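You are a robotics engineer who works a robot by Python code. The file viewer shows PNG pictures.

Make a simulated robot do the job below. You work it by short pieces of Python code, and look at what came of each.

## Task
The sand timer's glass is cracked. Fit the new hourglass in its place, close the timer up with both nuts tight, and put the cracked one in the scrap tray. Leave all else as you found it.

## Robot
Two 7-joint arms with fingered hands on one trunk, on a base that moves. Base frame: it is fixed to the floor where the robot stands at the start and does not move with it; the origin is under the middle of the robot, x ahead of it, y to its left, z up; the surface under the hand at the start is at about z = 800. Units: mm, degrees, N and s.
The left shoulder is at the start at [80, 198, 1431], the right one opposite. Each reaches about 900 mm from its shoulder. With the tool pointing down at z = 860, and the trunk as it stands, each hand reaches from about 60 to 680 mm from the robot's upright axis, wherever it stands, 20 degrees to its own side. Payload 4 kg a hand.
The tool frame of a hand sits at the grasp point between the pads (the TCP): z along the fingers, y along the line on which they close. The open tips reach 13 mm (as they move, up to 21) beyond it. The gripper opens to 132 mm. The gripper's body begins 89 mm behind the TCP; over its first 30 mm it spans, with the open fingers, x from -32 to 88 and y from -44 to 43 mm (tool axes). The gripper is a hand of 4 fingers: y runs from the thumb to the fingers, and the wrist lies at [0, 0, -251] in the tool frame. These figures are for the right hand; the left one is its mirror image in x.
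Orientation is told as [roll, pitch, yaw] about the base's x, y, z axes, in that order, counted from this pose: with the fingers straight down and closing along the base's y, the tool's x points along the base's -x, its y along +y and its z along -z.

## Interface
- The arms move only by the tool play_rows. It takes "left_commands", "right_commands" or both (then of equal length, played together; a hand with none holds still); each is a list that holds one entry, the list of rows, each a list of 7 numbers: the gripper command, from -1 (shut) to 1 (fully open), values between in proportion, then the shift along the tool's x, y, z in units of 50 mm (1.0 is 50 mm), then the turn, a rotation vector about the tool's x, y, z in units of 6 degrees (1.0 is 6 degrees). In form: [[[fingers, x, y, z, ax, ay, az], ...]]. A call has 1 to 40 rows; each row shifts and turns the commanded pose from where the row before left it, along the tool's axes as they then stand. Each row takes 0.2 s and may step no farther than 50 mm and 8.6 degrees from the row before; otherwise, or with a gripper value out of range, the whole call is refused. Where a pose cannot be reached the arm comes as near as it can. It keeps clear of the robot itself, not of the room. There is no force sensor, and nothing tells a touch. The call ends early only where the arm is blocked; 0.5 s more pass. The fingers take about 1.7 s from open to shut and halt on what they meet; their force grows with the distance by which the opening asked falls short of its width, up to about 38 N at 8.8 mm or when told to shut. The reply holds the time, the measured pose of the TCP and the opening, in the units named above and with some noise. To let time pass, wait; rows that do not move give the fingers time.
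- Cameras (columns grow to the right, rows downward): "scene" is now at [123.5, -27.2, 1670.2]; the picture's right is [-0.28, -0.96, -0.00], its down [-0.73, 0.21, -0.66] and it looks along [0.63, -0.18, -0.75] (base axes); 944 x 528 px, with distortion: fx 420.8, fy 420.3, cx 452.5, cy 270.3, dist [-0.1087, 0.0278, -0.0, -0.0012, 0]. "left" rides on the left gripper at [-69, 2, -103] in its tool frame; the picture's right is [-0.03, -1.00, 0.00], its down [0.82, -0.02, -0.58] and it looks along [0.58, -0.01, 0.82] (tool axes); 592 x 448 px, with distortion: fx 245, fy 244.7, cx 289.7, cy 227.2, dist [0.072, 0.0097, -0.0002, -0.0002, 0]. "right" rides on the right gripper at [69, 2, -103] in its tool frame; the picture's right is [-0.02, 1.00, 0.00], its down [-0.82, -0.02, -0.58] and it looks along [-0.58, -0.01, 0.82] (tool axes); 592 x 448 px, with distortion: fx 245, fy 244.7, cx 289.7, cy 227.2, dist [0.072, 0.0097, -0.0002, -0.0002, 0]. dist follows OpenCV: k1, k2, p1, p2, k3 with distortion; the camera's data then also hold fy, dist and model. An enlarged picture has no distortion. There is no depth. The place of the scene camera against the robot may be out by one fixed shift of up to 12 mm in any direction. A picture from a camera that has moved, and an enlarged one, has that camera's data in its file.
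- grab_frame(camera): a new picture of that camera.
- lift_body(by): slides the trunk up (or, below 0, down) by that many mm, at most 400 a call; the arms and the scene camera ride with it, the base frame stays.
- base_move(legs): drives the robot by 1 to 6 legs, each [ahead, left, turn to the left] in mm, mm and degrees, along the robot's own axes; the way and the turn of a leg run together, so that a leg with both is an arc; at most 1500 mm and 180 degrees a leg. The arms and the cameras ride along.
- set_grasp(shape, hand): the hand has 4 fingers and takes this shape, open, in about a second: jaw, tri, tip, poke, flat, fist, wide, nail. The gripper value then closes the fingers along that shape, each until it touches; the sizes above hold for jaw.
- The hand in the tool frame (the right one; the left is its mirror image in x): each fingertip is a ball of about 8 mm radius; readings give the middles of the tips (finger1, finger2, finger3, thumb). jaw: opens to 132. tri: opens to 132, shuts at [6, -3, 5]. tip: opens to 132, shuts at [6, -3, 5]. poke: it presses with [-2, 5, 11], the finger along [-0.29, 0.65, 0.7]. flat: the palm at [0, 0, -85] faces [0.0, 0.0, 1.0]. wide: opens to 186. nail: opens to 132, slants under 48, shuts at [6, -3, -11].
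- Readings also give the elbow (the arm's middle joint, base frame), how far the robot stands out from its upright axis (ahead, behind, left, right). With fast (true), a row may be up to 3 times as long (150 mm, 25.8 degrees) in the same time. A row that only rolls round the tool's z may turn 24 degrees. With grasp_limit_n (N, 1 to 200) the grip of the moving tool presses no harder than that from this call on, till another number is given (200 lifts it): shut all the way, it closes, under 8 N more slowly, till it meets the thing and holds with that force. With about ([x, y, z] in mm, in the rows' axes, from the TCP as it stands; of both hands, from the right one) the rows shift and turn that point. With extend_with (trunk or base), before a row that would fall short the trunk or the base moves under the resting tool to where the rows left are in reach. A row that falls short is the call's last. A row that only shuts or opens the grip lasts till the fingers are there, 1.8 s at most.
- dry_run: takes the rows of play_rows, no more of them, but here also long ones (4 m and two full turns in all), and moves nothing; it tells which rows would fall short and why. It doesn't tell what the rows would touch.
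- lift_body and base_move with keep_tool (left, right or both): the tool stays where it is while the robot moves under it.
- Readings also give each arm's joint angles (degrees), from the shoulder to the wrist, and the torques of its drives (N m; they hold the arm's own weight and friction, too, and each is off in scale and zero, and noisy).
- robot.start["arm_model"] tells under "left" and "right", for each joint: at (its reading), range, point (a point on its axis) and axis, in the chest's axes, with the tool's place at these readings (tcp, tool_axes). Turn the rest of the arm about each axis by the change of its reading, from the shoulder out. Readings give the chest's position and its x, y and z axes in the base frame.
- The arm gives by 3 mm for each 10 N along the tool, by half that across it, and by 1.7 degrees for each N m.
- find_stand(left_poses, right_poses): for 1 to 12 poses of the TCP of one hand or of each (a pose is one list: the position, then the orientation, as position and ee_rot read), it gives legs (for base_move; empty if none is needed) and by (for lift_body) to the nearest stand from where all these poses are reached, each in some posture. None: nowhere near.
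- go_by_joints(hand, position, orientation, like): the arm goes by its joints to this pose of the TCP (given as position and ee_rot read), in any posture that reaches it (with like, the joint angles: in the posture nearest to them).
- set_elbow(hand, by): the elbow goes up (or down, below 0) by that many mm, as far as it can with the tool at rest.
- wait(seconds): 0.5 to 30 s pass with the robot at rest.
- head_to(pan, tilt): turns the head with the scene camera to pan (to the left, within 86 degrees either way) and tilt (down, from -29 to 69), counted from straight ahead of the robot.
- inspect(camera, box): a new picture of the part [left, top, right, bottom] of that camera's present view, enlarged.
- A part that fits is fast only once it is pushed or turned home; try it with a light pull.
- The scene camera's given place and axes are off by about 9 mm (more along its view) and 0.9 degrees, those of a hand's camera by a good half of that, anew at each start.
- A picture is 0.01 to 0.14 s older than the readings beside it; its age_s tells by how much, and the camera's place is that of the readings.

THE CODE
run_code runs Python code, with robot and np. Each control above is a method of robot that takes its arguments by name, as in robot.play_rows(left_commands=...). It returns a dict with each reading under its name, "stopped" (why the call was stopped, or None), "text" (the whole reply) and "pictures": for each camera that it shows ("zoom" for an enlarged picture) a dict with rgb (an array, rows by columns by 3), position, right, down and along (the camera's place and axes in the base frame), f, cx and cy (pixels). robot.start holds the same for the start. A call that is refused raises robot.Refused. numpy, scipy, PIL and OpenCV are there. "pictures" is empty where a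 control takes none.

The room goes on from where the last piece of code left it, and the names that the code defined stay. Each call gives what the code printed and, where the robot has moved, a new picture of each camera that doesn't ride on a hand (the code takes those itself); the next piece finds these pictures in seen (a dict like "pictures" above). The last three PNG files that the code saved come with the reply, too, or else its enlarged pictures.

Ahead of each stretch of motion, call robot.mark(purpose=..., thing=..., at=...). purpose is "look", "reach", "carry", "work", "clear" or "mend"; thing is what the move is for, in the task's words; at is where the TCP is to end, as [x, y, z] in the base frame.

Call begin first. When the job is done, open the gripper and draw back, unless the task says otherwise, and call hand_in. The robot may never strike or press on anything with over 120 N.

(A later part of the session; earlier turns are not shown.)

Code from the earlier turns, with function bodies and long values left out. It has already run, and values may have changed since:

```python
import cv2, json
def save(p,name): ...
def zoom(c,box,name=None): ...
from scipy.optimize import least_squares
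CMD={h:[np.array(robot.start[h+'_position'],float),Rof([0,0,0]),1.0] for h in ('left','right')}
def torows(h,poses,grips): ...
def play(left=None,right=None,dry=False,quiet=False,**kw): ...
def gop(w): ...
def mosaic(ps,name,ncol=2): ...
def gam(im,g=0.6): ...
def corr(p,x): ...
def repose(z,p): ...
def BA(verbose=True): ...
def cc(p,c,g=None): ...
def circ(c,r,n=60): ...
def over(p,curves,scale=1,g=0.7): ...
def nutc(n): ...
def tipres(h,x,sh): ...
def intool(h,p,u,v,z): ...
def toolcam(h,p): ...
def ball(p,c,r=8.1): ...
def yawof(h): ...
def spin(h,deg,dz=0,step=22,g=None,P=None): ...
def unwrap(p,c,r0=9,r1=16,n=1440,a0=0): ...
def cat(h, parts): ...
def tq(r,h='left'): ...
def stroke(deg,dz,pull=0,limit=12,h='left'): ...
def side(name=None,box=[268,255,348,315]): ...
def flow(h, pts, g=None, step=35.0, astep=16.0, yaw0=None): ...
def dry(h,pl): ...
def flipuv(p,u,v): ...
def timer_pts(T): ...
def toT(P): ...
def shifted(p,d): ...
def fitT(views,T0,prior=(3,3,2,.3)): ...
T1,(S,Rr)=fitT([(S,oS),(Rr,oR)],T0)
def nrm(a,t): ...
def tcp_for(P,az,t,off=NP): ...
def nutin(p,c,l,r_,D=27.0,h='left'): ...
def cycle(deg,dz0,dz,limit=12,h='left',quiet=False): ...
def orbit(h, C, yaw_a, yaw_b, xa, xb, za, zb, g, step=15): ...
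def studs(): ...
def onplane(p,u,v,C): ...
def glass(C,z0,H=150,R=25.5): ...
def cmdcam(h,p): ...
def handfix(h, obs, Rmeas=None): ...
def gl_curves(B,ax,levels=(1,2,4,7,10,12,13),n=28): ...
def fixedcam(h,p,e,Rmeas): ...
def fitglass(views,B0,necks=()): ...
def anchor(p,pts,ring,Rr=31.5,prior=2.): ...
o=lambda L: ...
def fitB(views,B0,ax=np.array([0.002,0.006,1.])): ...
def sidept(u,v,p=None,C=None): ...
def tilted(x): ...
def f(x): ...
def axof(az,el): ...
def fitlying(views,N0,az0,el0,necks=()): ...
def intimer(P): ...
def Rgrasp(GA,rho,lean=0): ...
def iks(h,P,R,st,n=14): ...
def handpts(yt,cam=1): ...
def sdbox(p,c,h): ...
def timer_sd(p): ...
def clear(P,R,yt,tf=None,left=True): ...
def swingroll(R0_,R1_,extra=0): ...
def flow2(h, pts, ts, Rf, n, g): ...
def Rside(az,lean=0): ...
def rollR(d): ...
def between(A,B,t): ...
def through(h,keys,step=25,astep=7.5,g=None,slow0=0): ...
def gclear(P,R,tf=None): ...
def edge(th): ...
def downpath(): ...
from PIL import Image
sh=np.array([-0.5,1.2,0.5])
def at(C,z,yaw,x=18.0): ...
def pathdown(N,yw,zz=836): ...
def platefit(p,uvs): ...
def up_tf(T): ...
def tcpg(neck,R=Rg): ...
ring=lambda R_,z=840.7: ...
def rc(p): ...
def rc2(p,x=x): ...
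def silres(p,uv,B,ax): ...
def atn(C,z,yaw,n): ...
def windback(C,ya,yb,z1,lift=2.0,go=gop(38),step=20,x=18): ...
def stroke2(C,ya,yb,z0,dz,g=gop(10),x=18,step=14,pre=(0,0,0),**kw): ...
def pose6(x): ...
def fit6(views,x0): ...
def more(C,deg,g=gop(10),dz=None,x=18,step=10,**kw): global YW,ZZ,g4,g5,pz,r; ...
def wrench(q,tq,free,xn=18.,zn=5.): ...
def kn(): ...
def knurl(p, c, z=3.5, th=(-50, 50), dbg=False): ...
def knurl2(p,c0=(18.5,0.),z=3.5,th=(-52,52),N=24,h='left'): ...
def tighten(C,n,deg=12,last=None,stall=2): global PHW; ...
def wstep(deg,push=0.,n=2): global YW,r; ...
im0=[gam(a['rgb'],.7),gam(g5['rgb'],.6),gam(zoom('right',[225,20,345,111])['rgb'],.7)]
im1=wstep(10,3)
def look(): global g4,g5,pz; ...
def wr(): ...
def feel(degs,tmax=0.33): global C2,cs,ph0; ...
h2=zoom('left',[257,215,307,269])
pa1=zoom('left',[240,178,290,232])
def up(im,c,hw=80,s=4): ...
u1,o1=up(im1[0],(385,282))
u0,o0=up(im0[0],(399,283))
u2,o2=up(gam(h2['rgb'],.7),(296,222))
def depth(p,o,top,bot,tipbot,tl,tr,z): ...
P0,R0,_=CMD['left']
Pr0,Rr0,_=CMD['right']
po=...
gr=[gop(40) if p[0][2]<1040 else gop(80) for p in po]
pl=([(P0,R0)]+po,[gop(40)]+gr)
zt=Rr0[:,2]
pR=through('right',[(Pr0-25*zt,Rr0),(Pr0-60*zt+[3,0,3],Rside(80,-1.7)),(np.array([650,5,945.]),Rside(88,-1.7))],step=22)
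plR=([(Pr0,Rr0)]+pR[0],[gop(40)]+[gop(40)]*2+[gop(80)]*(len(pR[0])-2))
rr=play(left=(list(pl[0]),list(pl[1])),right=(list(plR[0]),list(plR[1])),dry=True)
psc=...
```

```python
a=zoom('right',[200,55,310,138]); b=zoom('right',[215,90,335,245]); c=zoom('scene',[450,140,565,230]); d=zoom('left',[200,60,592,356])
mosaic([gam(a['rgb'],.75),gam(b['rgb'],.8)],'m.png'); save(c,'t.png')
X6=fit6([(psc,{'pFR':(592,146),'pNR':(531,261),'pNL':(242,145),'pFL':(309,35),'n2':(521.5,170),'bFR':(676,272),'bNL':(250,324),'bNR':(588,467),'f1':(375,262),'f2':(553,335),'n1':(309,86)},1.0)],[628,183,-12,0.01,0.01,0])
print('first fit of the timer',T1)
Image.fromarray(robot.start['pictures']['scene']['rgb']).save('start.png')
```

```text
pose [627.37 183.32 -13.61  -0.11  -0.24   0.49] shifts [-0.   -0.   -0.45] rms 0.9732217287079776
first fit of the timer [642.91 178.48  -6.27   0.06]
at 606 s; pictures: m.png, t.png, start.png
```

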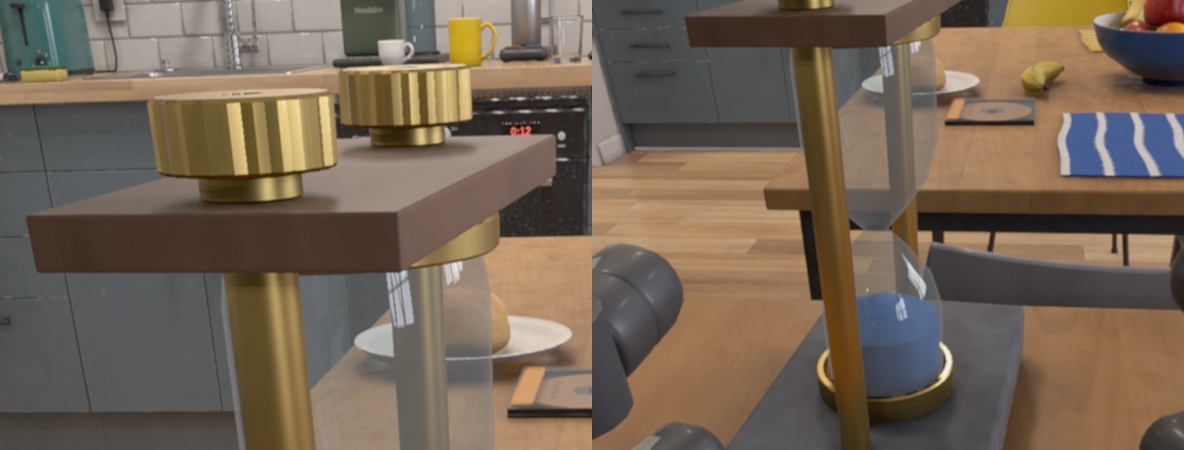

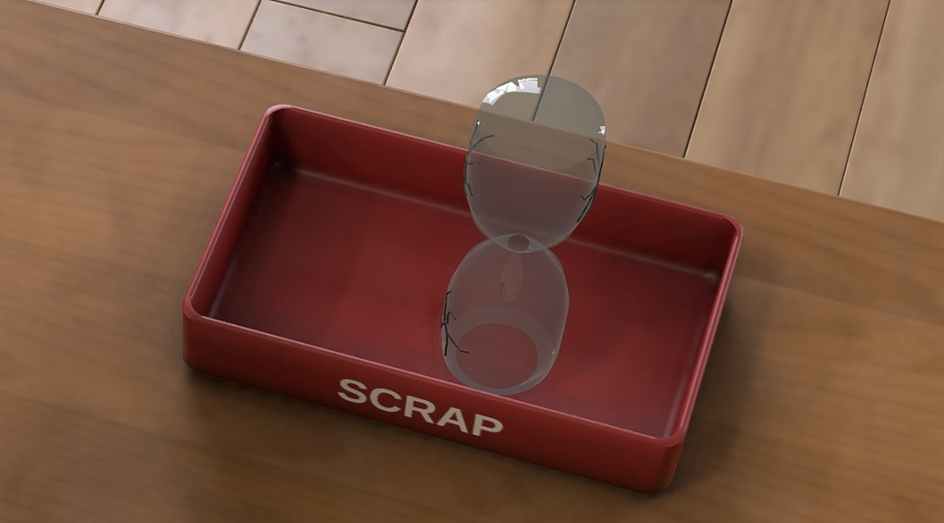

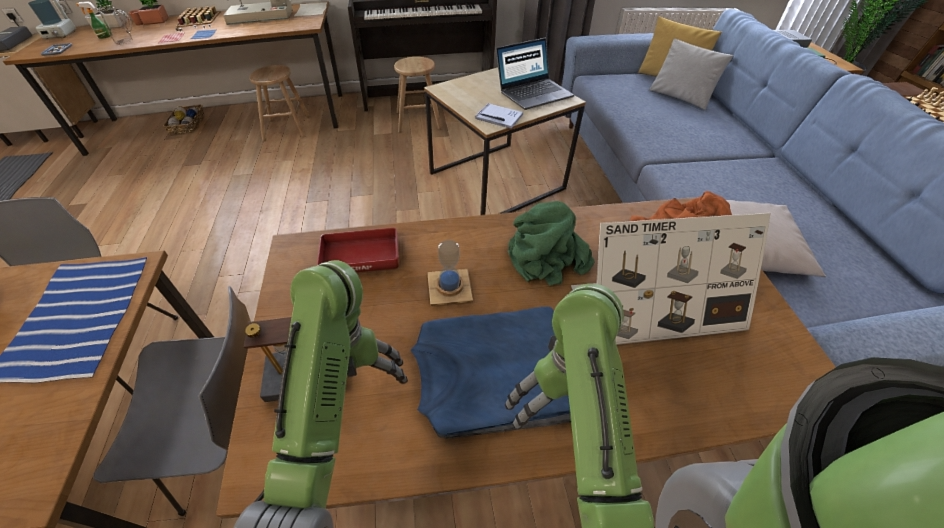

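Request:
hand_in()

```text
Handed in.
```

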